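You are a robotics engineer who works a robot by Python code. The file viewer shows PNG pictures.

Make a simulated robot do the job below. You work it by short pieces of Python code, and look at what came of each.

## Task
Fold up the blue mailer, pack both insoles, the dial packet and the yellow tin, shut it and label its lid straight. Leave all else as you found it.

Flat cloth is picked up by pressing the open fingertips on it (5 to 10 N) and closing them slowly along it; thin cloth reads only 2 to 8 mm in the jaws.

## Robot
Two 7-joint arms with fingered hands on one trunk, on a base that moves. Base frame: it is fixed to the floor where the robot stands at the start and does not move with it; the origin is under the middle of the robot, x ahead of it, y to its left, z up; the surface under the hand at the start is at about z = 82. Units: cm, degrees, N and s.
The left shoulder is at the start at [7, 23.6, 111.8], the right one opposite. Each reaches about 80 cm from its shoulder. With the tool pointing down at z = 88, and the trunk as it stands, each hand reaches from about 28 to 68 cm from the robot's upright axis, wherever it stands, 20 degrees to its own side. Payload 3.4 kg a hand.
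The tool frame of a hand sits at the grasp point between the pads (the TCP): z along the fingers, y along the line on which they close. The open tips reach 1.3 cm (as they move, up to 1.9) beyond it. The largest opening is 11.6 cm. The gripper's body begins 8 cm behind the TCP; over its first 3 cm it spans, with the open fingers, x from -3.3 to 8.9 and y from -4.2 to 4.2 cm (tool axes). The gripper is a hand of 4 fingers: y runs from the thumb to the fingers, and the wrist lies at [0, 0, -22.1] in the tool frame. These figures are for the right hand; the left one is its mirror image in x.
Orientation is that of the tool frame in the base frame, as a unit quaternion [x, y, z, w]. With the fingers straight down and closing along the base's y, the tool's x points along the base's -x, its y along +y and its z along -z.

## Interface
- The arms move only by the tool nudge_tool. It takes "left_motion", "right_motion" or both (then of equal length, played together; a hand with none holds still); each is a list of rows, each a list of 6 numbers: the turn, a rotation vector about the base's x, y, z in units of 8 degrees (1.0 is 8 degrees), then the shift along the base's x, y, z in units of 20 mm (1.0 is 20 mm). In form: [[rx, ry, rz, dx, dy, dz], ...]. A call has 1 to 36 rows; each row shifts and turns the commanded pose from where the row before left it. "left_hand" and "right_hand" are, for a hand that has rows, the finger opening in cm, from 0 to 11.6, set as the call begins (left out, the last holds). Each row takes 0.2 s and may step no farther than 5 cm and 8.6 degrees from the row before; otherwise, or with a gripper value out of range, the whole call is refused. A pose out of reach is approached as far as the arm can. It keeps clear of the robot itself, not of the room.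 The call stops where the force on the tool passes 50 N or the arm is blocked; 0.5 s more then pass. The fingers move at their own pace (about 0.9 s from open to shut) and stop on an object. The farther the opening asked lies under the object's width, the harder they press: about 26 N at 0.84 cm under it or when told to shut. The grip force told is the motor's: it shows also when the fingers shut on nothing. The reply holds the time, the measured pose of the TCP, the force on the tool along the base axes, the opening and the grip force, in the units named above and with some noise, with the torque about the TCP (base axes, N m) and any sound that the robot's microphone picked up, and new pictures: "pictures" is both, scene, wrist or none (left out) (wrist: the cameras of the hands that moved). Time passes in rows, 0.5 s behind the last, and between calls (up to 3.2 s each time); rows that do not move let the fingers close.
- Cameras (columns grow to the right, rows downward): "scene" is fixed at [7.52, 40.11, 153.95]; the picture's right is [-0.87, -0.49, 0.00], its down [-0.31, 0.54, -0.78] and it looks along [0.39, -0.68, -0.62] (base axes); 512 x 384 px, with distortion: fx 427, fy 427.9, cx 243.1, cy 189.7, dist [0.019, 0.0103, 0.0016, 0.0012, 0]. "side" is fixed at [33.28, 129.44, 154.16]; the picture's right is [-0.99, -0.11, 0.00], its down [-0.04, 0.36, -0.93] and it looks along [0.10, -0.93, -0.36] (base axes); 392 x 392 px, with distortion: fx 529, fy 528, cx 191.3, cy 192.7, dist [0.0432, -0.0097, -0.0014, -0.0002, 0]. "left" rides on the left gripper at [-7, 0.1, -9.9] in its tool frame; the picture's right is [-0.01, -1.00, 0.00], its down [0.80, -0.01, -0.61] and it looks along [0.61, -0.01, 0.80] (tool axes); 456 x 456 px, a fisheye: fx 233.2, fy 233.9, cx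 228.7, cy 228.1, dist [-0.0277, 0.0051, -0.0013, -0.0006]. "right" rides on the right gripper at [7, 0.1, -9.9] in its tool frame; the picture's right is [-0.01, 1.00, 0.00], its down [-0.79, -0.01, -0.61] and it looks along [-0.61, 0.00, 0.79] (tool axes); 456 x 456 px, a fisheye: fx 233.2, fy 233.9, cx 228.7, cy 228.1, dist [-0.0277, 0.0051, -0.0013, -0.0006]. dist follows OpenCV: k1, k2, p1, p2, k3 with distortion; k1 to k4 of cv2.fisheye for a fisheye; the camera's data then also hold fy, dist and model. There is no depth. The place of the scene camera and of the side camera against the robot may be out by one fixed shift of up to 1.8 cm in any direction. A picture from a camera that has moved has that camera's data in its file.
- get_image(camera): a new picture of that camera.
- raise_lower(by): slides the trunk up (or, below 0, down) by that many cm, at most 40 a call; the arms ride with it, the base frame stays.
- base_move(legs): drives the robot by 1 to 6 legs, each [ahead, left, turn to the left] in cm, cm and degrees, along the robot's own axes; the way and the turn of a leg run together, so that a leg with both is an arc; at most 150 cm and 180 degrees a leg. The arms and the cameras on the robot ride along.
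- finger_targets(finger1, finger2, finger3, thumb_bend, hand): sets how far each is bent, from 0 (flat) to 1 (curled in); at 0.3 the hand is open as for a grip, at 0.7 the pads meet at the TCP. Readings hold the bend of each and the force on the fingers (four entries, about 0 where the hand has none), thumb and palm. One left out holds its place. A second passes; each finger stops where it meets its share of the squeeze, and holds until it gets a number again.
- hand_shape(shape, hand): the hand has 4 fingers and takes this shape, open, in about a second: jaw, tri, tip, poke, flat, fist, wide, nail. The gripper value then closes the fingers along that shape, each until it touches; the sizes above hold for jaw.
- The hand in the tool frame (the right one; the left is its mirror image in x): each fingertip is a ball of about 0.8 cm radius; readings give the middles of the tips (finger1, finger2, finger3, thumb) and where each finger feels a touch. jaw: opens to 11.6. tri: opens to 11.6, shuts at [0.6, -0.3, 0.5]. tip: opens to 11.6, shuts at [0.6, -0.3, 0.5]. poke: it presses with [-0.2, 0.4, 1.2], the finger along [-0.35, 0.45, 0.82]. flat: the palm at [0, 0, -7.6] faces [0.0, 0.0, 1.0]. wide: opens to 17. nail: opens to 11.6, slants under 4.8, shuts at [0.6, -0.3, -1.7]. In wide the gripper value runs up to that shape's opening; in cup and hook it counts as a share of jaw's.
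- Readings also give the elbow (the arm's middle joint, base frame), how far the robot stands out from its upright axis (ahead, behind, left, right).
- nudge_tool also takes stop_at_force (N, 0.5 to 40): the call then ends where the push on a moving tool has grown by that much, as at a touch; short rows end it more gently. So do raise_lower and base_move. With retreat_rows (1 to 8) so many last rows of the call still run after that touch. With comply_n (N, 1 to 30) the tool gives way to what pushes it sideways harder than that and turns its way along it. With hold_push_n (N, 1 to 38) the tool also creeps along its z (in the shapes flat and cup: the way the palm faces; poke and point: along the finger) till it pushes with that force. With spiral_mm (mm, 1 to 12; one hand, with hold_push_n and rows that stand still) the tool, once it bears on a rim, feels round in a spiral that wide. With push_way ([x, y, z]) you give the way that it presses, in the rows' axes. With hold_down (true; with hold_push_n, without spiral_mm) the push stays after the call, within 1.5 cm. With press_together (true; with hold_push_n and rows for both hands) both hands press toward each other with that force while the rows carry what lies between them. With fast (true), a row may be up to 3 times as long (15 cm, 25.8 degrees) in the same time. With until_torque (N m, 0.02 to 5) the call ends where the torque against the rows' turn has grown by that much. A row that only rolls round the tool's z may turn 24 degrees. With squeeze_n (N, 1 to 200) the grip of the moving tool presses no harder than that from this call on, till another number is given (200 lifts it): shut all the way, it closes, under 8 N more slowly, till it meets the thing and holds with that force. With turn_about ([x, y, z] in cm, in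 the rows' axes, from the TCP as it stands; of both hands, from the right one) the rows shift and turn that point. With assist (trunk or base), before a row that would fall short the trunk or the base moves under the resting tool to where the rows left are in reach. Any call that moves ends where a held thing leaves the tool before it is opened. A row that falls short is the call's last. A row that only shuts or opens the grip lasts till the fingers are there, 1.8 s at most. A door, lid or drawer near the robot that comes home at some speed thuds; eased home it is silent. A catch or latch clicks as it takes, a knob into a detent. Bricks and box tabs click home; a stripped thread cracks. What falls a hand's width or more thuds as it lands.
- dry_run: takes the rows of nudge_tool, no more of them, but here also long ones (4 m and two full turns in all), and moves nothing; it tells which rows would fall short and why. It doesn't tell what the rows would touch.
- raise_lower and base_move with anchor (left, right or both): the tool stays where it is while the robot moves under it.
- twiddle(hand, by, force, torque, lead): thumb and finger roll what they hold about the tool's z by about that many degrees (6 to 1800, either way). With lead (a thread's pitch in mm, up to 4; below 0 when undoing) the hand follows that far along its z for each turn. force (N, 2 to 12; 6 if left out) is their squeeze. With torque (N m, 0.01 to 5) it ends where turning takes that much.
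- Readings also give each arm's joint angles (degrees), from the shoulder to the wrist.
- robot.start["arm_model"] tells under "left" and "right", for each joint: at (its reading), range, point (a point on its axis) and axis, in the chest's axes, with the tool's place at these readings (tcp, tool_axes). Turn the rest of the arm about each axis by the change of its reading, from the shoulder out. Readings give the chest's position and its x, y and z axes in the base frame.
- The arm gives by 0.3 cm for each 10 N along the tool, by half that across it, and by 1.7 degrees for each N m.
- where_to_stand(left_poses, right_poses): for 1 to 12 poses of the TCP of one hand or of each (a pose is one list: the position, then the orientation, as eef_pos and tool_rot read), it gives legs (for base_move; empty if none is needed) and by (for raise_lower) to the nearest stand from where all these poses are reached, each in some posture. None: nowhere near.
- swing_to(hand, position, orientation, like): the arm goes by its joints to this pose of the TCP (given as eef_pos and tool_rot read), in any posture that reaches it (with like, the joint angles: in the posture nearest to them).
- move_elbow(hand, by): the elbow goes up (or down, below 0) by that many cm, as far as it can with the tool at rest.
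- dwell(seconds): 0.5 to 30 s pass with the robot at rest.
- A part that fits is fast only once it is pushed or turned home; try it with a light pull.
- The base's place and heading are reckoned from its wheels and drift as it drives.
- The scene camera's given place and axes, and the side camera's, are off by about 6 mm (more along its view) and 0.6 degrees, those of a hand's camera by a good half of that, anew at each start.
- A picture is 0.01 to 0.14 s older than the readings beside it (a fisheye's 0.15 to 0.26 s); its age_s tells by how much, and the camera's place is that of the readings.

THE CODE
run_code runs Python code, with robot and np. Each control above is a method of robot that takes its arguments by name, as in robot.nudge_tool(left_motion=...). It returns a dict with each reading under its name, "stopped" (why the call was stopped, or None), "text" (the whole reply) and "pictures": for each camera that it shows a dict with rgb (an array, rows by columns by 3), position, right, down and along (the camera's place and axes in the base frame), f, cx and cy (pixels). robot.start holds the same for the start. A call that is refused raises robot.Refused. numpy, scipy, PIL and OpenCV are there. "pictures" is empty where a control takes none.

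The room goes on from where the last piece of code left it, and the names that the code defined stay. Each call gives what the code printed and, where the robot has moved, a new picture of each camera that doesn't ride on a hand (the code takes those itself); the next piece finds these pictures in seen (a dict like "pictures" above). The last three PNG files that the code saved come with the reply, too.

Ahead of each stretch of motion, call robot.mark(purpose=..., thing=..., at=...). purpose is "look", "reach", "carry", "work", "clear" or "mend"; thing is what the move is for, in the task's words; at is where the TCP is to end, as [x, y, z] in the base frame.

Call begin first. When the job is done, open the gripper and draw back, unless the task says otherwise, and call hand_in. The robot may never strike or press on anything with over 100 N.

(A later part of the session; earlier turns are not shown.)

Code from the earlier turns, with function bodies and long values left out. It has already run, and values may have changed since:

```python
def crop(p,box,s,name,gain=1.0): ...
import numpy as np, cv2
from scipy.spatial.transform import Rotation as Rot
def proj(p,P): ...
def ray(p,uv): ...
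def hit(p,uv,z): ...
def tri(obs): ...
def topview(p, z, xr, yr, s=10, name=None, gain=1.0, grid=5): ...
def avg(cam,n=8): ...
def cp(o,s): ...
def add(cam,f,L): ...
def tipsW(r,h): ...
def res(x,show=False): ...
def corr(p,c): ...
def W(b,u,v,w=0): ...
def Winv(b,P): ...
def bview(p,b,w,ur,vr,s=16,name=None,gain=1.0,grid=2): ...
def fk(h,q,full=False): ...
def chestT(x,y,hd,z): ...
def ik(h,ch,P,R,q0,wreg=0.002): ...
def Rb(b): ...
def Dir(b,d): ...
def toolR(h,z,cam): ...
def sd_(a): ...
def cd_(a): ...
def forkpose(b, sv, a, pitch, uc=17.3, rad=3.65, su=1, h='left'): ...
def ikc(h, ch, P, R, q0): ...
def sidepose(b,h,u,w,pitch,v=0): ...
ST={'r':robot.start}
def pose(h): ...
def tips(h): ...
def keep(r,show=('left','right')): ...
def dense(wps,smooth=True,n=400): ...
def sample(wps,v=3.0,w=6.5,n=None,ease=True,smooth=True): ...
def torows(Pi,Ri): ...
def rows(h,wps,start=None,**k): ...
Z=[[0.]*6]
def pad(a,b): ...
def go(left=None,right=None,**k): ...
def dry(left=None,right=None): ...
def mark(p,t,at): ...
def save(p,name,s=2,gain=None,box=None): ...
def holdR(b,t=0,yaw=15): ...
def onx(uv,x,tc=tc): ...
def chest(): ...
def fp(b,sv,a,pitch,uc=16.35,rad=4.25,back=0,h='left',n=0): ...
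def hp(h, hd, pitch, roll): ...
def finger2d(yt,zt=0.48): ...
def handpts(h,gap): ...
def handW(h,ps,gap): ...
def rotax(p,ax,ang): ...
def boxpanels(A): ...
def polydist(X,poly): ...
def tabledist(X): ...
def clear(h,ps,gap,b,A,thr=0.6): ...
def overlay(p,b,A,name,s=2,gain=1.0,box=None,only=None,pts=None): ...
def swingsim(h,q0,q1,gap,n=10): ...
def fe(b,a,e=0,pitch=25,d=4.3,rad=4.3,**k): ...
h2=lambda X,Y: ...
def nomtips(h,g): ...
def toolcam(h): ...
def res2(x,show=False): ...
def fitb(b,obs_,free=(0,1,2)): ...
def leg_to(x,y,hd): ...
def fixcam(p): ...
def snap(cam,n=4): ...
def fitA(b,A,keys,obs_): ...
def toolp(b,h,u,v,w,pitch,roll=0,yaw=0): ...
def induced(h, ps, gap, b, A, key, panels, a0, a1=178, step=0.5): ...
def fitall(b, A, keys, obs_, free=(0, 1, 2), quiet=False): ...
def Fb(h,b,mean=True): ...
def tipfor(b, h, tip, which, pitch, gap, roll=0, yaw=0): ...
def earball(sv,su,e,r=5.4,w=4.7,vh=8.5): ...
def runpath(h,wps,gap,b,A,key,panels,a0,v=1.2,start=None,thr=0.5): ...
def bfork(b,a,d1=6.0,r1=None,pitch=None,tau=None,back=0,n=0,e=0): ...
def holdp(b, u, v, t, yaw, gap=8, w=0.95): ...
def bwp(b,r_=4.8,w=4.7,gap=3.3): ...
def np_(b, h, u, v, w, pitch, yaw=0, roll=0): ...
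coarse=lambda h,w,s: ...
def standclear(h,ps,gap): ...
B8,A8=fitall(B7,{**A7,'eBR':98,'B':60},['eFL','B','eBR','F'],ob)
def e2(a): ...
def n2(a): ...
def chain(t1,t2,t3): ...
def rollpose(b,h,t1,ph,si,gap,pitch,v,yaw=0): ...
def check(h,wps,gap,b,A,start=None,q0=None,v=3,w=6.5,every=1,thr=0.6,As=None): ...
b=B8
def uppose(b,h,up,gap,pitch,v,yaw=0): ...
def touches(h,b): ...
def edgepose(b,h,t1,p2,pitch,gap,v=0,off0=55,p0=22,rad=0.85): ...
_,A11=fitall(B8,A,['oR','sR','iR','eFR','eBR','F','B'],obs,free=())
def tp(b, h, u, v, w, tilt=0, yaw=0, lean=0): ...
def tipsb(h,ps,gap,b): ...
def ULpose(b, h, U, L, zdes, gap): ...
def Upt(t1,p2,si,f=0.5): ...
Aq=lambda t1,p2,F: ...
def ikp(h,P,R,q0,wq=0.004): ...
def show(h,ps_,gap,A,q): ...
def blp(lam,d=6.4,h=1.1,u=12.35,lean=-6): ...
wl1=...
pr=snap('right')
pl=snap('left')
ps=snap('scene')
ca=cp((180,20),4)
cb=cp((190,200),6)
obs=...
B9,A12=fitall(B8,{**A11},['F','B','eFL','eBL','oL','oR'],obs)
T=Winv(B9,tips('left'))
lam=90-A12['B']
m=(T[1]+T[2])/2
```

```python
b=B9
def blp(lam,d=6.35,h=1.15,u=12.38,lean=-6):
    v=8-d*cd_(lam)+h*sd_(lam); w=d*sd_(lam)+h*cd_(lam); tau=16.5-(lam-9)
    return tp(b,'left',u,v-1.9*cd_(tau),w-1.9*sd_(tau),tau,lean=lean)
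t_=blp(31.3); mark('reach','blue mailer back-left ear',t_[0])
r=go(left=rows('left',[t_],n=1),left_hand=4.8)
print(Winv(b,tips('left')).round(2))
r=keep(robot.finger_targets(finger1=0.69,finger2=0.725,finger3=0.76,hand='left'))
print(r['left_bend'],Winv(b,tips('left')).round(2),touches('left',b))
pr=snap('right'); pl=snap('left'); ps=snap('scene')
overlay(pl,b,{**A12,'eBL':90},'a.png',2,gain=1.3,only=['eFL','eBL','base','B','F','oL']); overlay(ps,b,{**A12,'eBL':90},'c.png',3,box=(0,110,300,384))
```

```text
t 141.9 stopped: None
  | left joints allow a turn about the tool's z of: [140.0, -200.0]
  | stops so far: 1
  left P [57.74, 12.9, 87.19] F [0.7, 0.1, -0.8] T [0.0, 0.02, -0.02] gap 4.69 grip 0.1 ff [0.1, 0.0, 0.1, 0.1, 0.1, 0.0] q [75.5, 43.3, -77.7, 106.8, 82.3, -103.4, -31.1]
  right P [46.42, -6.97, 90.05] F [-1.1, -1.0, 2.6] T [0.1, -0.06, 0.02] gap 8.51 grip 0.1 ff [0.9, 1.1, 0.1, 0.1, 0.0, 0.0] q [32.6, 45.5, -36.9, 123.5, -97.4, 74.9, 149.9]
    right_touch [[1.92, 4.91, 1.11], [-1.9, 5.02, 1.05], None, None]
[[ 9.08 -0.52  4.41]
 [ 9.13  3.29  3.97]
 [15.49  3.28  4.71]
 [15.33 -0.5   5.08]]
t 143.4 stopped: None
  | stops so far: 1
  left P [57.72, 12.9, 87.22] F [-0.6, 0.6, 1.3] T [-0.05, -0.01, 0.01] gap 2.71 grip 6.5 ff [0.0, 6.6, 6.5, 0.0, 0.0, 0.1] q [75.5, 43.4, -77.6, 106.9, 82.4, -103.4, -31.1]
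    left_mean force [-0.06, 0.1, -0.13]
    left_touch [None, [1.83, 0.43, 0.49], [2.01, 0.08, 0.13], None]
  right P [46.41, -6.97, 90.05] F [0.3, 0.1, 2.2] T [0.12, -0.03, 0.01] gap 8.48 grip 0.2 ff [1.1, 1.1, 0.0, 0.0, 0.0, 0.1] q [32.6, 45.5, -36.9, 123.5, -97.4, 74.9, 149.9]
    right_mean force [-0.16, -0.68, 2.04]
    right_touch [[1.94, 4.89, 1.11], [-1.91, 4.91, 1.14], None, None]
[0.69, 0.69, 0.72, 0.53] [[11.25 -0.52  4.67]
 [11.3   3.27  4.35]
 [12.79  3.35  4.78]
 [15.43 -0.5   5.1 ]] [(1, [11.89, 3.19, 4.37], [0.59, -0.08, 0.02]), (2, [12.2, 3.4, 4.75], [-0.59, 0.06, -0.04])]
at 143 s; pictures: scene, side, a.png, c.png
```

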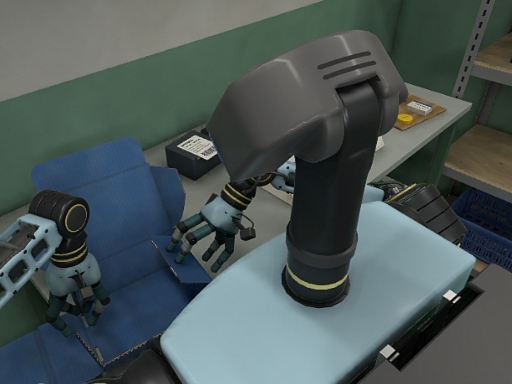

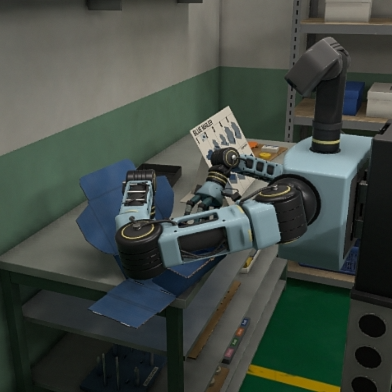

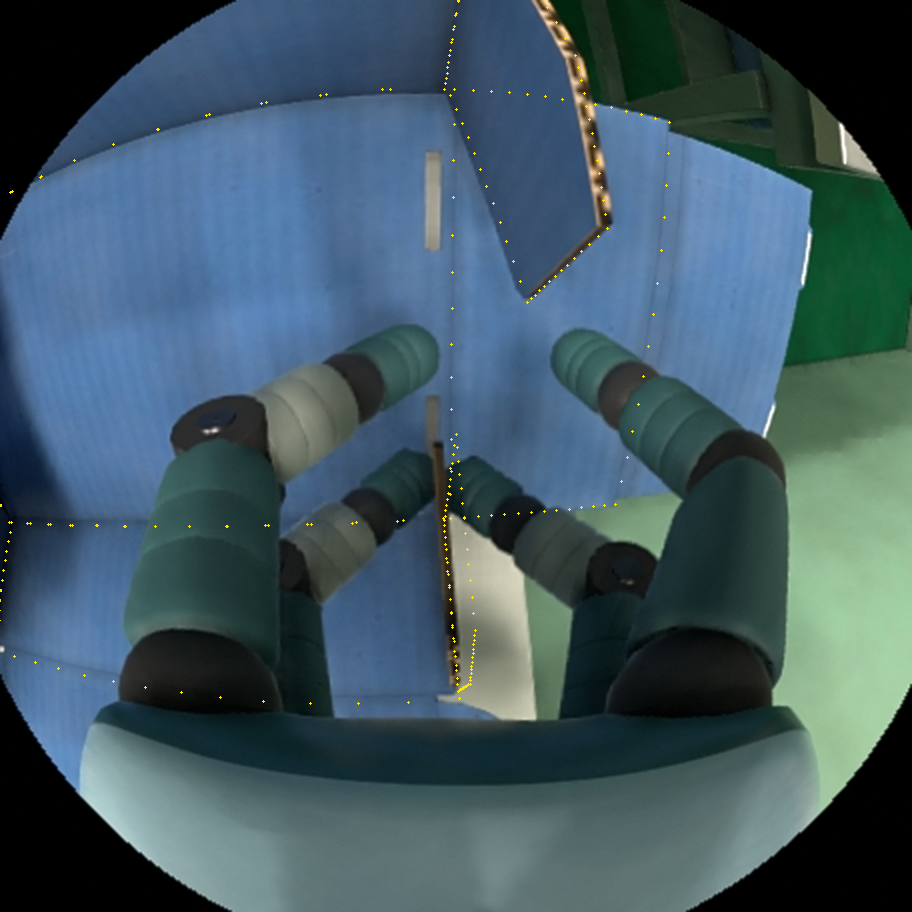

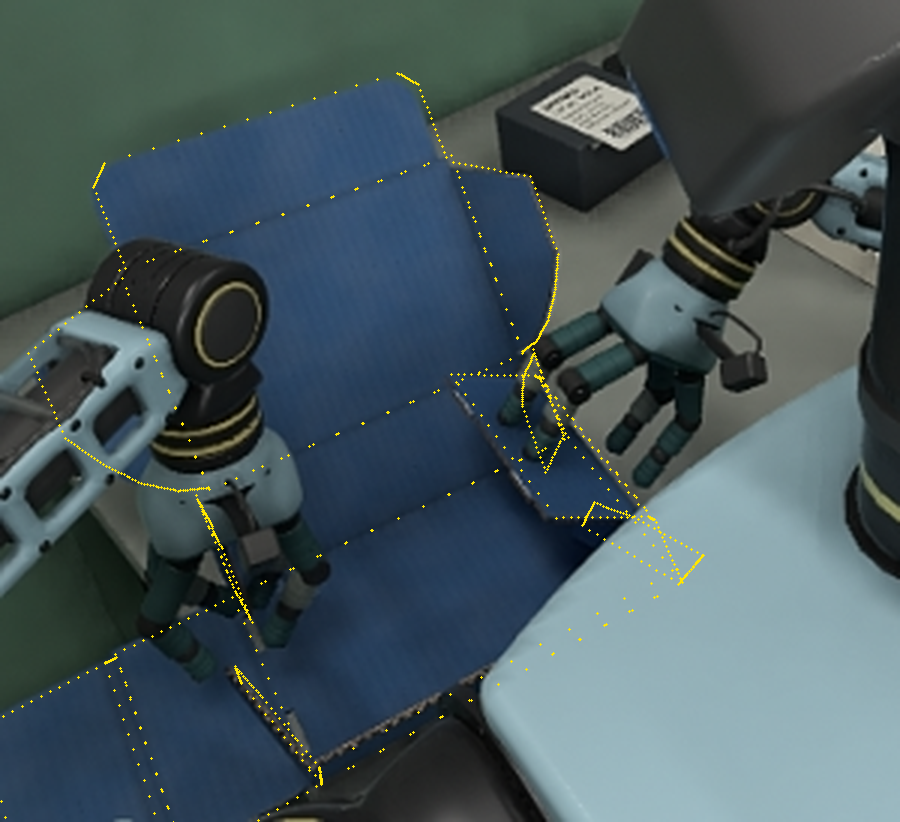

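```python
def rotpose(ps_,b,pt,axis,ang,shift=(0,0,0)):
    # turn a pose about a line through box point pt along world-handed box direction axis
    R=Rot.from_rotvec(Dir(b,axis)*np.radians(ang)).as_matrix(); c=W(b,*pt); return c+R@(ps_[0]-c)+Dir(b,shift),R@ps_[1]
L0=pose('left')
wl=[rotpose(L0,b,(0,8,0),(1,0,0),-22.3*f,(0.3*f,0,0)) for f in (0.25,0.5,0.75,1.0)]
print([Winv(b,p_[0]+p_[1]@np.array(ST['r']['left_fingertips'][0])).round(2) for p_ in wl])
k3=[uppose(b,'right',(-4.68,11.95),8.5,36,0),uppose(b,'right',(-1.15,12.4),8.5,16,0)]
rl=rows('left',wl,n=8); rr_=rows('right',k3,n=8)
dry(left=Z+rl,right=rr_)
```

```text
[array([11.32, -0.93,  3.82]), array([11.4 , -1.26,  2.94]), array([11.47, -1.5 ,  2.02]), array([11.55, -1.66,  1.09])]
dry [9, 9] every row is in reach
left fingertips at the last pose, as now bent (base frame): [[54.6, 13.5, 83.1], [57.9, 12.0, 84.2], [58.4, 13.4, 84.7], [56.2, 17.4, 83.5]]
right fingertips at the last pose, as now bent (base frame): [[44.5, -7.2, 94.5], [47.9, -8.9, 94.5], [46.8, -11.3, 84.8], [43.3, -9.7, 84.7]]
at 143 s; pictures: scene, side
```

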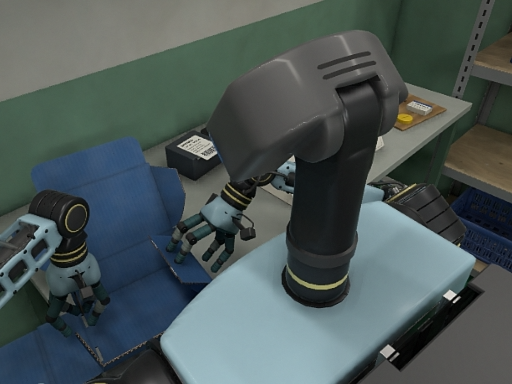

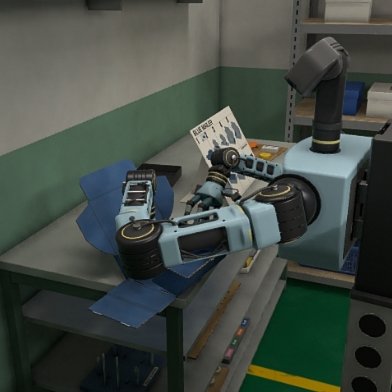

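```python
wl[-1]=(wl[-1][0]+[0,0,-0.1],wl[-1][1])
rl=rows('left',wl,n=6); rr_=rows('right',k3,n=9)
mark('work','blue mailer back wall',wl[-1][0])
r=go(left=rl,right=rr_)
print(touches('left',b),touches('right',b))
pr=snap('right'); pl=snap('left'); ps=snap('scene')
A={**A12,'eBL':90,'B':81,'oR':88,'sR':15,'iR':15,'eFR':90,'eBR':98}
overlay(pl,b,A,'a.png',2,gain=1.3,only=['eFL','eBL','base','B','F','oL']); overlay(pr,b,A,'b.png',2,gain=2,only=['oR','sR','iR','eFR','F','wR','eBR']); overlay(ps,b,A,'c.png',3,box=(0,90,300,384))
```

```text
t 146.6 stopped: None
  | left joints allow a turn about the tool's z of: [160.0, -210.0]
  | right joints allow a turn about the tool's z of: [70.0, -280.0]
  | stops so far: 1
  left P [56.46, 13.56, 84.32] F [1.7, -0.9, 6.4] T [0.05, 0.25, -0.07] gap 2.62 grip 11.3 ff [4.4, 8.5, 8.6, 0.0, 2.0, 0.1] q [69.4, 54.7, -81.7, 129.4, 58.2, -90.7, -18.7]
    left_touch [[-2.35, 1.0, 1.34], [1.8, 0.43, 0.52], [1.95, 0.06, 0.05], [-2.64, -2.86, -7.0]]
  right P [45.4, -9.68, 89.87] F [-0.4, -1.0, -0.2] T [0.07, -0.04, -0.06] gap 8.54 grip 0.2 ff [0.0, 0.5, 0.0, 0.0, 0.0, 0.1] q [5.1, 47.2, -18.2, 116.1, -68.4, 59.8, 111.7]
    right_touch [None, [-1.88, 4.86, 1.09], None, None]
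[(0, [11.39, -1.85, 0.16], [-0.03, -0.22, -0.86]), (1, [11.94, 1.89, 2.16], [0.56, -0.14, -0.08]), (2, [12.26, 1.88, 2.68], [-0.58, -0.02, 0.05]), (3, [14.4, -4.6, 8.4], [-1.08, -2.82, 6.94])] [(1, [-11.04, 1.94, 12.1], [0.61, 0.04, -0.33])]
at 147 s; pictures: scene, side, a.png, b.png, c.png
```

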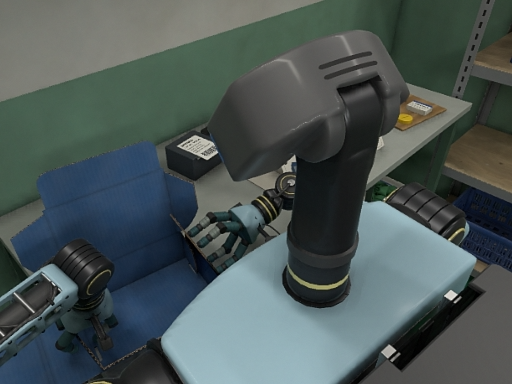

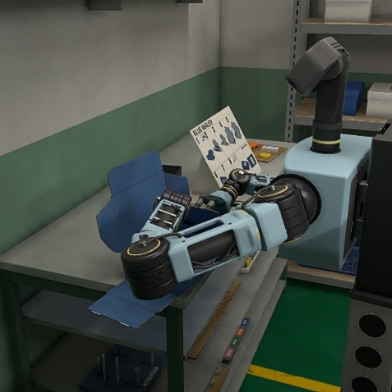

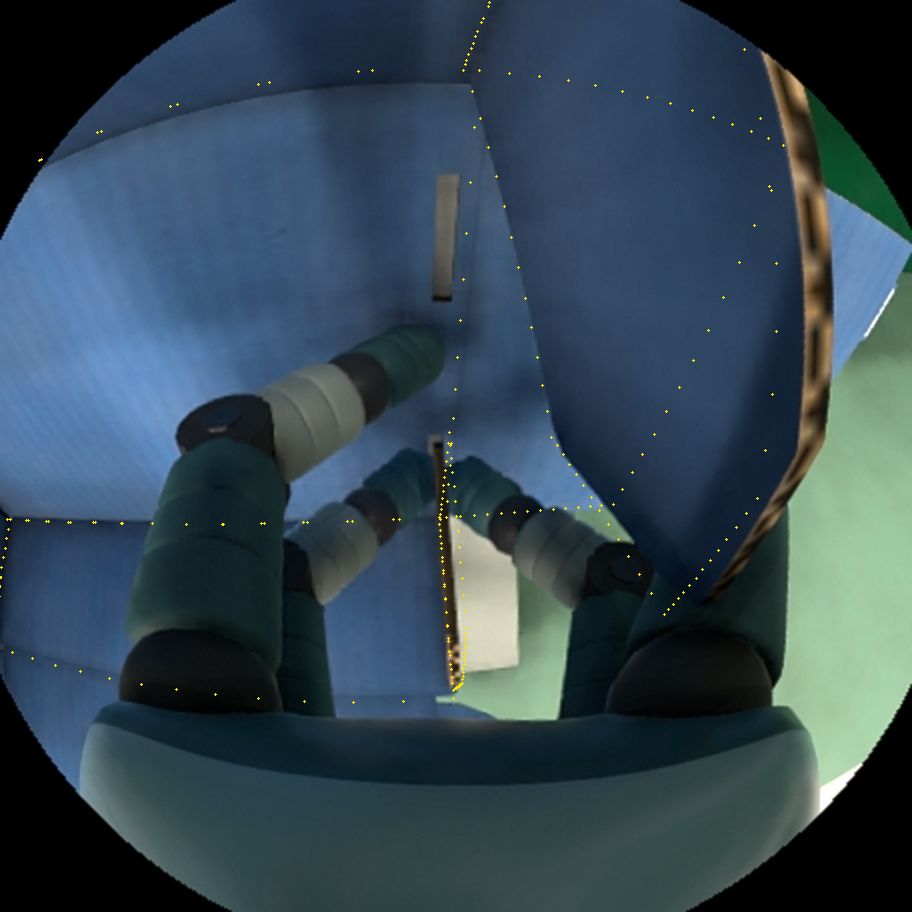

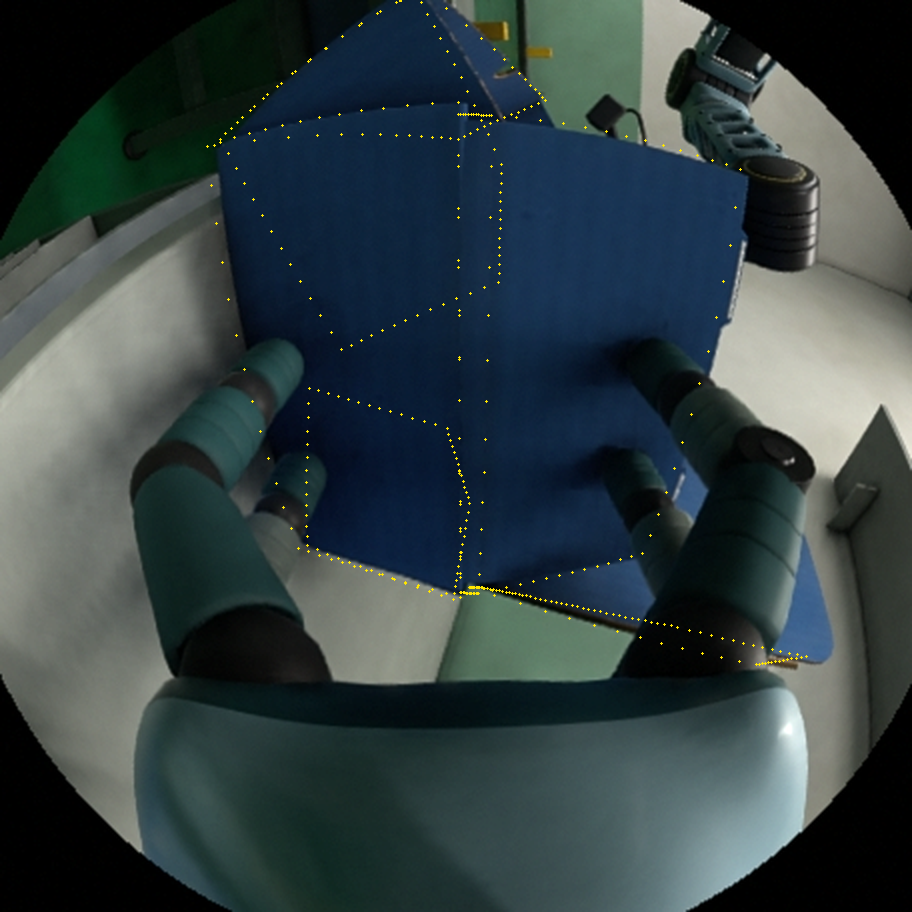

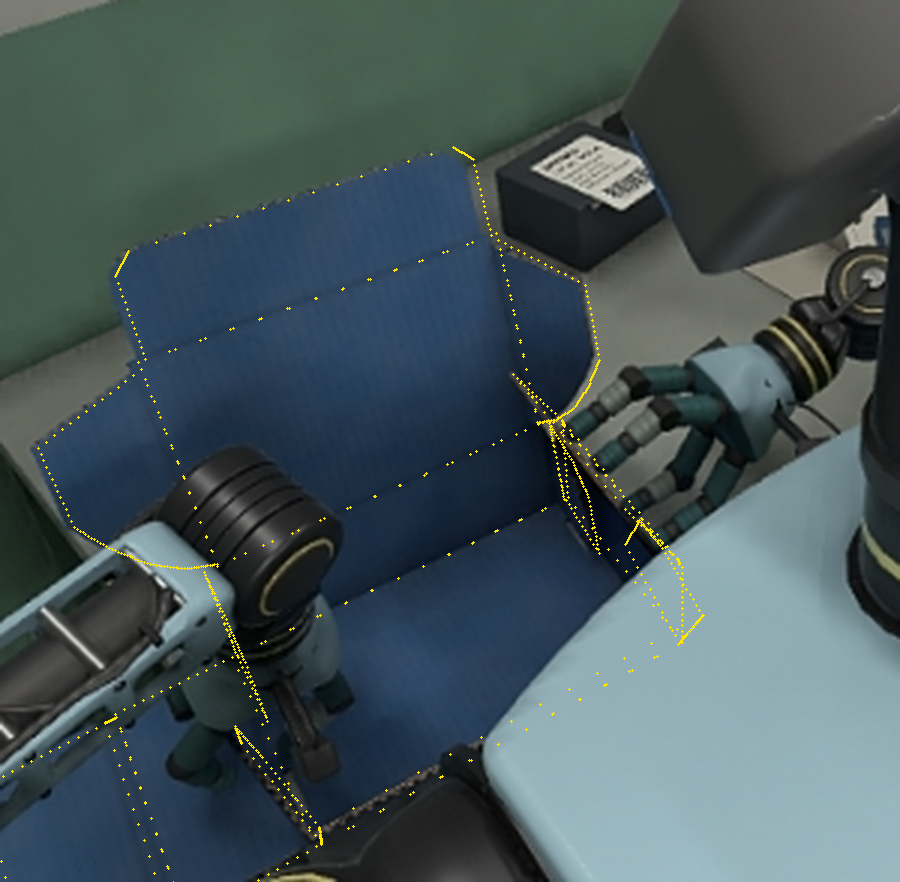

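```python
mark('work','blue mailer',pose('left')[0])
r=go(left=Z*4,hold_push_n=19,hold_down=True,push_way=[0,0,-1])
print(touches('left',b),touches('right',b),Winv(b,tips('left')).round(2))
pr=snap('right'); pl=snap('left'); ps=snap('scene')
save(pl,'a.png',2,gain=1.5); save(pr,'b.png',2,gain=2.2)
```

```text
t 147.7 stopped: None
  | left joints allow a turn about the tool's z of: [160.0, -210.0]
  | stops so far: 1
  left P [56.49, 13.56, 84.18] F [2.0, -1.7, 17.0] T [0.03, 0.47, -0.05] gap 2.57 grip 18.2 ff [12.7, 9.3, 9.2, 0.0, 3.7, 0.1] q [69.2, 54.7, -81.7, 129.1, 58.0, -90.3, -18.8]
    left_mean force [2.62, -2.43, 13.51]
    left_touch [[-2.27, 0.89, 1.35], [1.77, 0.41, 0.43], [1.93, 0.05, -0.01], [-2.49, -2.91, -6.99]]
  right P [45.35, -9.73, 89.82] F [0.0, -1.1, 0.2] T [0.02, -0.02, -0.03] gap 8.54 grip 0.0 ff [0.0, 0.6, 0.1, 0.1, 0.0, 0.0] q [5.5, 46.9, -18.5, 115.4, -68.1, 60.4, 111.3]
    right_mean force [-0.01, -0.3, 0.3]
    right_touch [None, [-1.89, 5.02, 1.22], None, None]
[(0, [11.52, -1.74, 0.04], [-0.03, -0.03, -1.13]), (1, [11.96, 1.86, 2.1], [0.57, -0.2, 0.0]), (2, [12.28, 1.88, 2.6], [-0.51, 0.07, -0.0]), (3, [14.46, -4.43, 8.3], [-1.03, -2.67, 6.98])] [(1, [-10.94, 1.91, 12.18], [0.67, 0.02, -0.33])] [[11.55 -1.71  1.18]
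 [11.39  2.06  2.09]
 [12.79  1.8   2.6 ]
 [15.49 -1.75  1.32]]
at 148 s; pictures: scene, side, a.png, b.png
```

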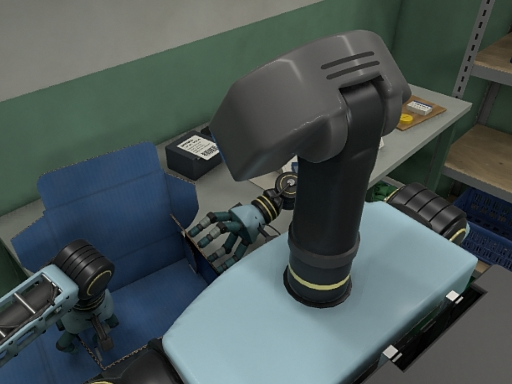

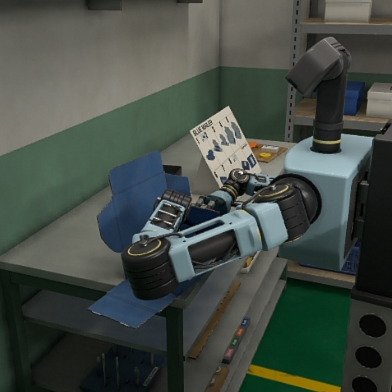

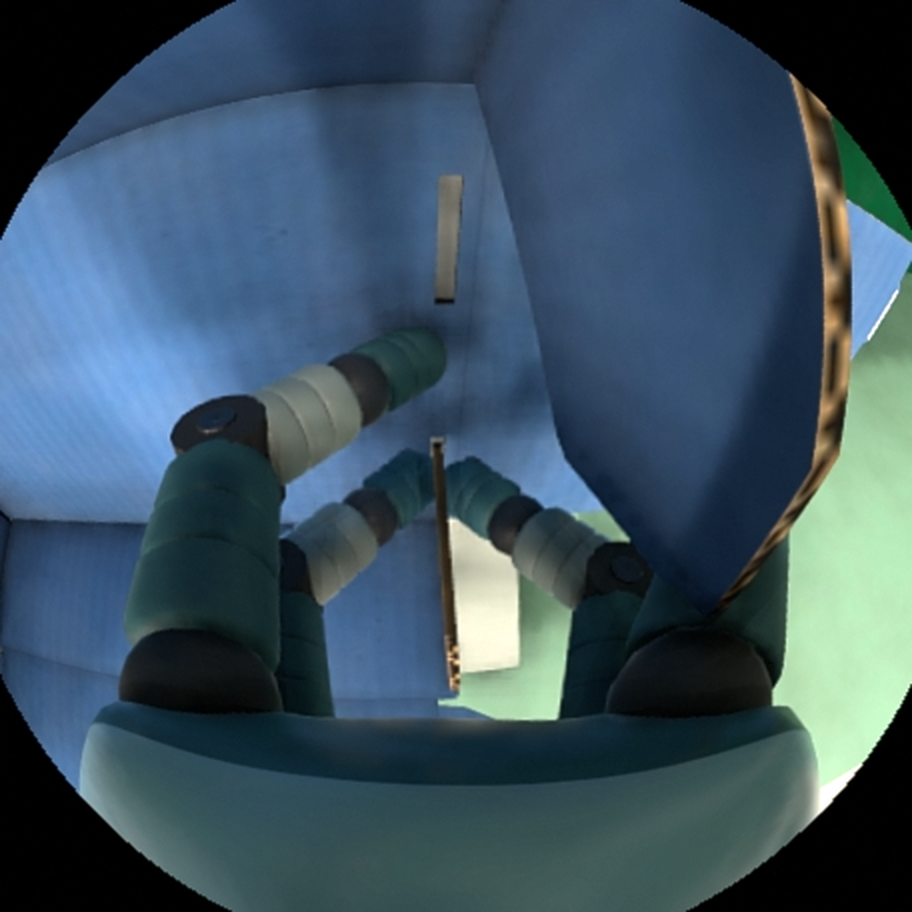

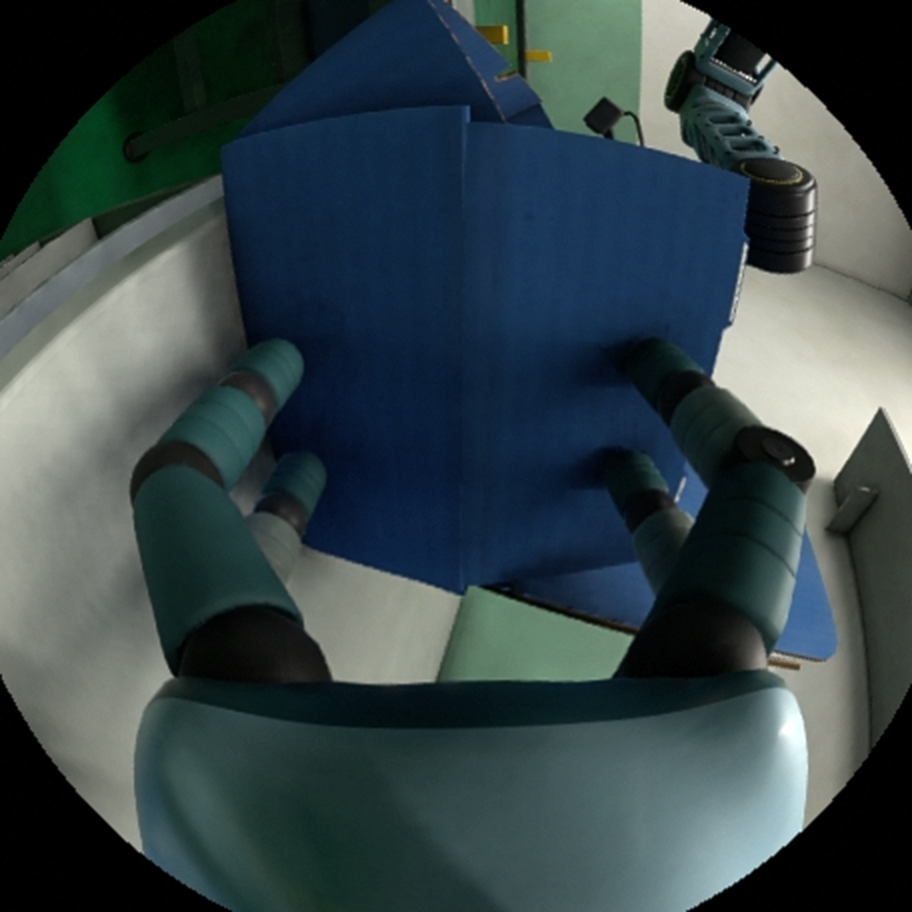

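```python
obs=[(pl,'base',(12.07,-5.8),h2(451,175)),(pl,'base',(12.07,-2.6),h2(444,304)),(pl,'eFL',(19.9,-13.45),h2(712,612)),(pl,'eFL',(17.35,-14.73),h2(825,460)),(pl,'eBL',(19.9,13.45),h2(452,640)),
(pr,'oR',(-12.65,-8),h2(222,149)),(pr,'oR',(-20.1,-8),h2(468,106)),(pr,'iR',(-27.85,-7.4),h2(749,180)),(pr,'oR',(-20.1,8),h2(461,592)),(pr,'oR',(-12.65,8),h2(305,548)),(pr,'F',(12.35,-15.2),h2(541,101))]
B10,A13=fitall(B9,A,['F','B','eFL','oR','sR'],obs)
A13['sR']=A13['iR']=(A13['sR']+A13['iR'])/2; b=B10; print(A13)
T=Winv(b,tips('right')); print(T.round(2)); c2,c3,a=chain(A13['oR'],A13['sR'],A13['iR']); x=np.array([-T[1,0]-12.65,T[1,2]]); print('si',(x-c3)@e2(a),(x-c3)@n2(a))
print(Winv(b,tips('left')).round(2))
u_,w_=T[1,0],T[1,2]
k4=[ULpose(b,'right',(u_,None,w_),(-14.5,-5.8,3.7),(1,0,-.25),8.5),ULpose(b,'right',(u_,None,w_-.05),(-14.0,-11.5,4.3),(1,0,-.2),8.5),ULpose(b,'right',(u_,None,w_-.05),(-11.5,-11.6,4.2),(1,0,-.1),8.5)]
k4.append(ULpose(b,'right',(u_,None,w_-.05),(-11.1,-9.1,4.3),(1,0,-.1),8.5))
q=np.array(ST['r']['right_joint angles'])
for p_,F_ in zip(k4,(63.5,63.5,63.5,88)): q=show('right',p_,8.5,{**A13,'F':F_},q)
ra,q=check('right',k4[:3],8.5,b,A13,v=1.5,w=6,thr=0.45); rb=rows('right',k4[3:],start=k4[2],v=0.8); print(len(ra),len(rb)); dry(right=ra+rb)
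```

```text
fit [ 51.27   2.5  -25.52  82.13] {'F': 59.9, 'B': 79.7, 'eFL': 73.7, 'oR': 88.0, 'sR': 12.7}
 res [-2.8, -0.5, -1.7, -2.0, 0.6, 2.8, 1.0, 4.9, 9.2, -0.0, -2.0, -0.6, 0.8, 1.3, 0.2, -1.2, 2.4, 1.8, -0.5, -0.3, 2.3, -0.7]
{'F': 59.88761007745931, 'eFL': 73.70422713435728, 'B': 79.7453871048256, 'eBL': 90, 'lid': -1.4062436151425028, 'eBR': 98, 'wR': 60.19684031510848, 'eFR': 90, 'oR': 87.96247044062945, 'sR': 13.841653440677216, 'iR': 13.841653440677216, 'oL': -0.6302027761497191}
[[-11.81  -2.    12.42]
 [-11.69   1.78  12.51]
 [-14.45   1.8    2.71]
 [-14.52  -1.98   2.59]]
si 4.41668894963532 0.9151707612361343
[[11.48 -1.79  1.18]
 [11.32  1.98  2.09]
 [12.72  1.73  2.6 ]
 [15.43 -1.82  1.32]]
[[-11.3, -5.2, 14.0], [-11.7, -1.7, 12.5], [-14.5, -5.8, 3.7], [-14.1, -9.3, 5.2]] ['iR:tip 0.02'] [ -3.  57. -16. 127. -64.  53. 136.] e 0.0 0.0 [-54. -29.  14.]
[[-11.3, -9.2, 14.5], [-11.7, -6.0, 12.5], [-14.0, -11.5, 4.3], [-13.6, -14.7, 6.3]] ['iR:tip -0.01'] [-18.  61.  -9. 136. -61.  48. 140.] e 0.0 0.0 [-55. -32.  16.]
[[-11.5, -8.9, 14.6], [-11.7, -5.8, 12.5], [-11.5, -11.6, 4.2], [-11.3, -14.7, 6.4]] ['F:tip 0.45', 'iR:tip -0.01'] [-26.  48.  -8. 132. -55.  48. 127.] e 0.0 0.0 [-52. -36.  12.]
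[[-11.5, -6.2, 14.7], [-11.7, -3.2, 12.5], [-11.1, -9.1, 4.3], [-10.9, -12.2, 6.5]] ['F:tip 0.05', 'eFR:dist 0.28', 'oR:dist 0.44', 'iR:tip -0.01'] [-20.  45. -11. 128. -55.  49. 128.] e 0.0 0.0 [-51. -35.  10.]
[-13.6  -0.1   7.7] ['iR:tip -0.00'] oth 17.9 q [  6.  47. -19. 115. -68.  61. 111.] e 0.0 0.0 elb [-50. -26.  11.]
[-13.6  -0.6   7.9] ['iR:tip 0.03'] oth 17.8 q [  5.  48. -18. 116. -68.  60. 114.] e 0.0 0.0 elb [-51. -26.  11.]
[-13.5  -1.9   8.2] ['iR:tip 0.07'] oth 17.7 q [  3.  50. -18. 119. -67.  59. 121.] e 0.0 0.0 elb [-51. -27.  12.]
[-13.5  -3.2   8.6] ['iR:tip 0.08'] oth 17.4 q [  1.  52. -17. 122. -66.  57. 127.] e 0.0 0.0 elb [-52. -28.  12.]
[-13.4  -4.6   8.8] ['iR:tip 0.05'] oth 17.1 q [ -2.  55. -16. 125. -65.  55. 133.] e 0.0 0.0 elb [-53. -28.  13.]
[-13.4  -6.1   9.1] ['iR:tip 0.04'] oth 16.9 q [ -5.  57. -15. 128. -64.  53. 137.] e 0.0 0.0 elb [-54. -29.  14.]
[-13.4  -7.5   9.2] ['iR:tip 0.16'] oth 17.0 q [ -9.  58. -13. 131. -63.  51. 137.] e 0.0 0.0 elb [-54. -30.  15.]
[-13.4  -9.    9.4] ['iR:tip 0.24'] oth 17.0 q [-14.  60. -10. 133. -62.  50. 138.] e 0.0 0.0 elb [-55. -31.  15.]
[-13.1 -10.3   9.5] ['iR:tip -0.00'] oth 16.9 q [-18.  61.  -9. 136. -61.  48. 140.] e 0.0 0.0 elb [-55. -32.  16.]
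[-12.7 -10.5   9.5] ['F:tip 0.40', 'eFR:tip 0.40', 'iR:tip 0.05'] oth 17.0 q [-22.  56.  -8. 135. -58.  48. 134.] e 0.0 0.0 elb [-54. -34.  14.]
[-12.2 -10.4   9.5] ['F:tip 0.22', 'eFR:tip 0.26', 'iR:tip 0.05'] oth 17.0 q [-25.  51.  -8. 133. -56.  48. 129.] e 0.0 0.0 elb [-53. -36.  13.]
[-12.  -10.3   9.4] ['F:tip 0.11', 'eFR:dist 0.23', 'iR:tip -0.01'] oth 17.0 q [-26.  48.  -9. 132. -55.  48. 127.] e 0.0 0.0 elb [-52. -36.  12.]
11 5
dry [16] every row is in reach
right fingertips at the last pose, as now bent (base frame): [[40.8, -5.2, 96.8], [43.5, -6.6, 94.6], [38.4, -3.5, 86.4], [35.7, -2.0, 88.6]]
at 148 s; pictures: scene, side
```

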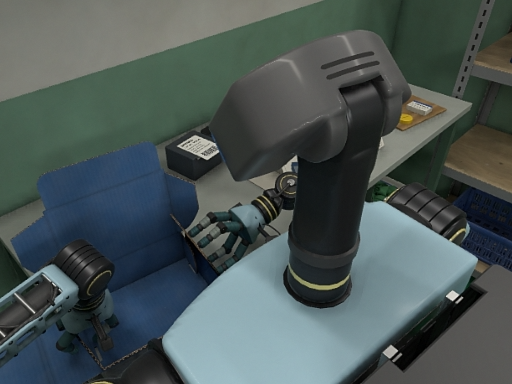

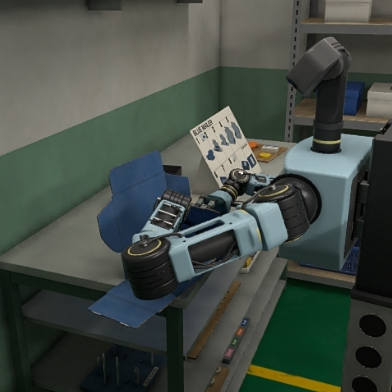

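```python
k4=[ULpose(b,'right',(u_,None,w_),(-14.6,-5.9,3.7),(1,0,-.25),8.5),ULpose(b,'right',(u_,None,w_-.1),(-14.1,-11.7,4.1),(1,0,-.2),8.5),ULpose(b,'right',(u_,None,w_-.1),(-11.5,-11.85,4.1),(1,0,-.1),8.5)]
k4.append(ULpose(b,'right',(u_,None,w_-.05),(-11.1,-9.15,4.4),(1,0,-.1),8.5))
ra=rows('right',k4[:3],v=1.6,w=6); rb=rows('right',k4[3:],start=k4[2],v=0.8)
mark('work','blue mailer front wall',k4[-1][0])
r=go(right=ra+rb)
print(touches('left',b),touches('right',b),Fb('right',b))
pr=snap('right'); pl=snap('left'); ps=snap('scene')
A={**A13,'F':87,'eFL':76}
overlay(pl,b,A,'a.png',2,gain=1.5,only=['eFL','eBL','base','B','F','oL']); overlay(pr,b,A,'b.png',2,gain=2.2,only=['oR','sR','iR','eFR','F','wR','eBR']); overlay(ps,b,A,'c.png',3,box=(0,90,300,384))
```

```text
t 151.5 stopped: None
  | right joints allow a turn about the tool's z of: [90.0, -310.0]
  | stops so far: 1
  left P [56.41, 13.51, 84.14] F [4.6, -1.4, 17.2] T [0.07, 0.55, -0.08] gap 2.29 grip 18.9 ff [13.5, 9.8, 10.4, 0.0, 4.2, 0.1] q [69.2, 54.6, -81.7, 129.0, 58.0, -90.4, -18.9]
    left_touch [[-2.29, 0.47, 1.2], [1.75, 0.43, 0.41], [1.92, 0.1, 0.11], [-2.47, -2.92, -7.11]]
  right P [39.19, -4.83, 91.74] F [-2.7, -0.4, -1.8] T [-0.04, 0.1, 0.04] gap 8.6 grip 0.1 ff [0.1, 0.6, 2.6, 0.0, 0.0, 0.0] q [-19.7, 47.8, -11.8, 128.9, -53.4, 46.7, 129.3]
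    right_touch [None, [-2.02, 4.76, 1.27], [-2.13, -4.62, 0.56], None]
[(0, [11.77, -1.95, 0.18], [0.13, -0.14, -0.89]), (1, [11.8, 1.71, 2.07], [0.55, -0.22, 0.01]), (2, [12.1, 1.77, 2.43], [-0.55, 0.1, -0.12]), (3, [14.31, -4.57, 8.38], [-1.03, -2.69, 7.1])] [(1, [-10.92, -3.17, 12.18], [0.81, -0.02, -0.29]), (2, [-11.15, -8.79, 4.65], [0.1, 0.6, 0.38])] [-1.52 -2.26 -1.8 ]
at 152 s; pictures: scene, side, a.png, b.png, c.png
```

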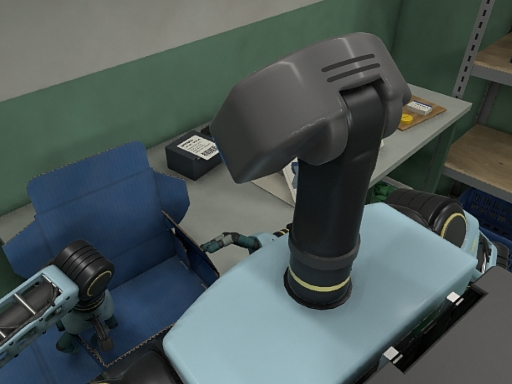

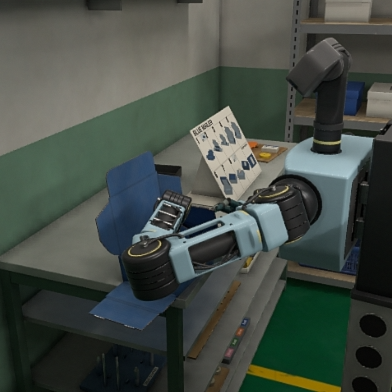

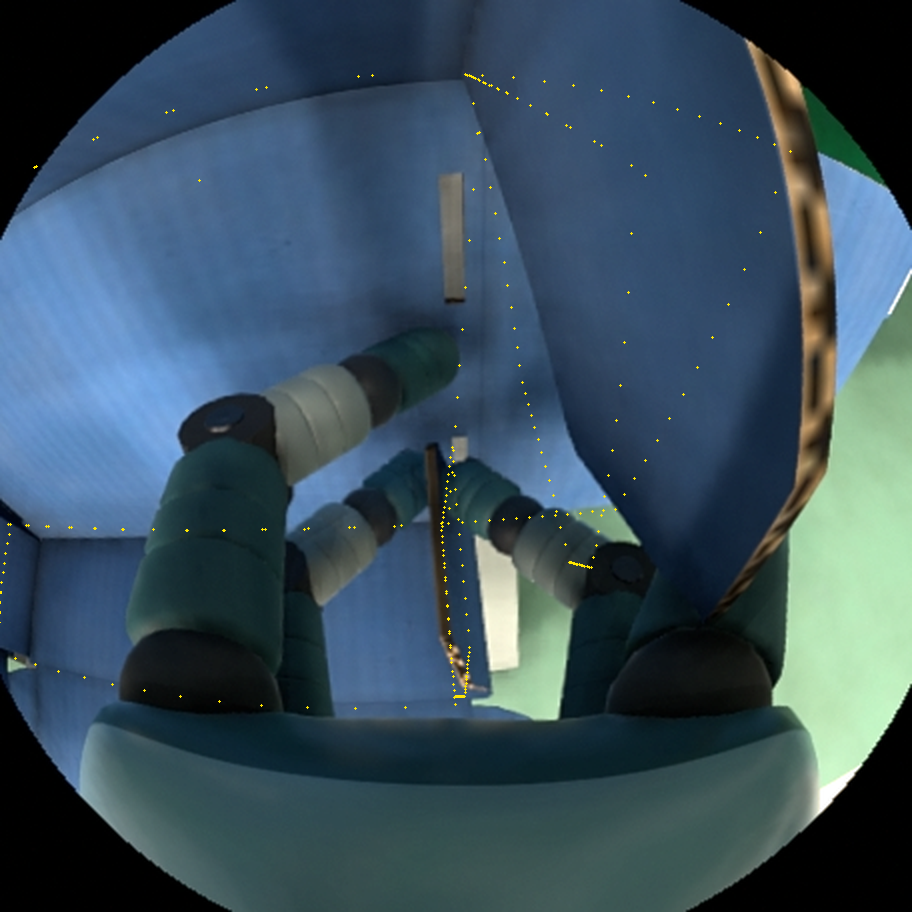

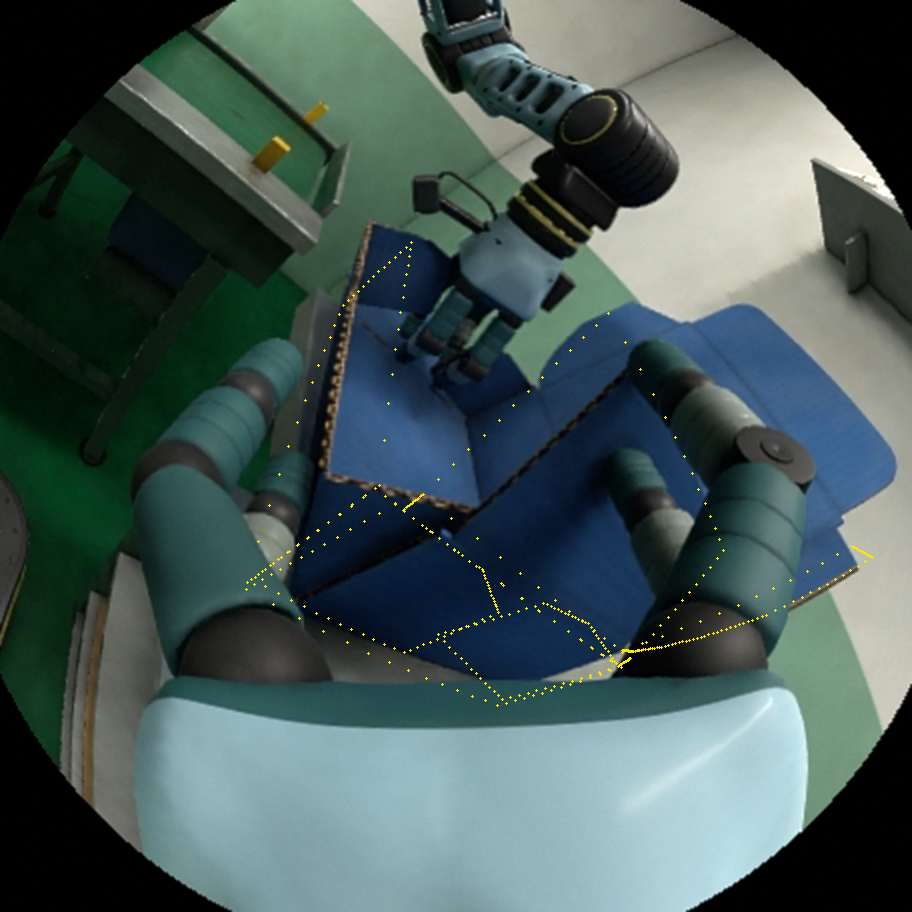

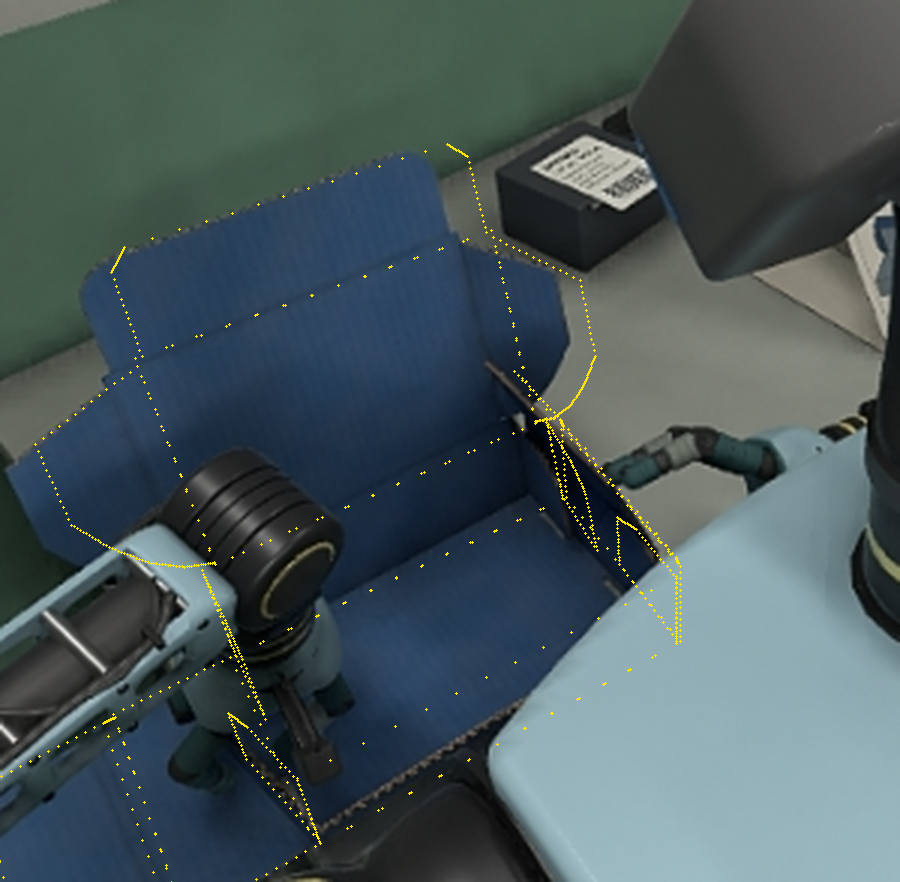

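```python
obs=[(pl,'base',(12.07,-5.8),h2(450,174)),(pl,'base',(12.07,-2.6),h2(455,304)),(pl,'base',(12.07,2.6),h2(459,437)),(pl,'eFL',(19.9,-13.45),h2(710,615)),(pl,'eFL',(17.35,-14.73),h2(813,475)),
(pr,'oR',(-12.65,-8),h2(300,603)),(pr,'oR',(-20.1,-8),h2(447,528)),(pr,'F',(12.35,-15.2),h2(372,223)),(pr,'F',(-12.35,-15.2),h2(324,466)),(pr,'base',(12.35,8),h2(466,416)),(pr,'B',(12.35,15.2),h2(538,387)),
(ps,'iR',(-27.85,7.4),cp((0,90),3)(486,362)),(ps,'base',(-12.35,8),cp((0,90),3)(530,490)),(ps,'wL',(17.95,27.85),cp((0,90),3)(8,472)),(ps,'wR',(-17.95,27.85),cp((0,90),3)(555,277))]
B11,A14=fitall(B10+[1,0,5,0],A13,['F','B','eFL','oR','sR','lid'],obs)
A14['sR']=A14['iR']=(A14['sR']+A14['iR'])/2; b=B11
print(Winv(b,tips('left')).round(2),Winv(b,tips('right')).round(2)); Pn=boxpanels(A14); print(Pn['eFL'].round(2))
P,R=pose('left'); print('ear tip in tool',((W(b,*Pn['eFL'][2])-P)@R).round(2), 'z',Rb(b).T@R[:,2],'y',Rb(b).T@R[:,1])
overlay(pl,b,A14,'a.png',2,gain=1.5,only=['eFL','base','B','F','oL']); overlay(pr,b,A14,'b.png',2,gain=2.2); overlay(ps,b,A14,'c.png',3,box=(0,90,300,384))
```

```text
fit [ 52.35   2.67 -20.55  82.13] {'F': 61.1, 'B': 81.4, 'eFL': 76.0, 'oR': 92.0, 'sR': 5.5, 'lid': -0.6}
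 res [-0.4, -1.0, 0.2, -2.1, 1.4, 0.6, 0.3, 7.5, 1.9, 12.1, -4.9, 5.7, -1.5, 0.2, 0.3, -1.6, 0.9, 10.3, 0.2, 2.6, -0.8, 0.2, -0.0, -0.1, 1.6, 0.3, 0.9, -1.0, 0.0, 0.3]
[[11.21 -1.75  1.07]
 [10.49  1.94  2.05]
 [11.91  1.81  2.56]
 [14.9  -1.5   1.28]] [[-11.54  -8.12  14.78]
 [-11.95  -5.11  12.47]
 [-10.94 -11.29   4.26]
 [-10.35 -14.18   6.67]]
[[ 12.35  -8.14   0.26]
 [ 14.18  -1.78   3.89]
 [ 14.18  -4.22   8.31]
 [ 13.56  -7.     8.24]
 [ 12.35 -11.4    6.17]]
ear tip in tool [-2.45 -2.99 -7.02] z [ 0.07528554  0.28449975 -0.95571543] y [-0.9948789  -0.04338973 -0.09128697]
at 152 s; pictures: a.png, b.png, c.png
```

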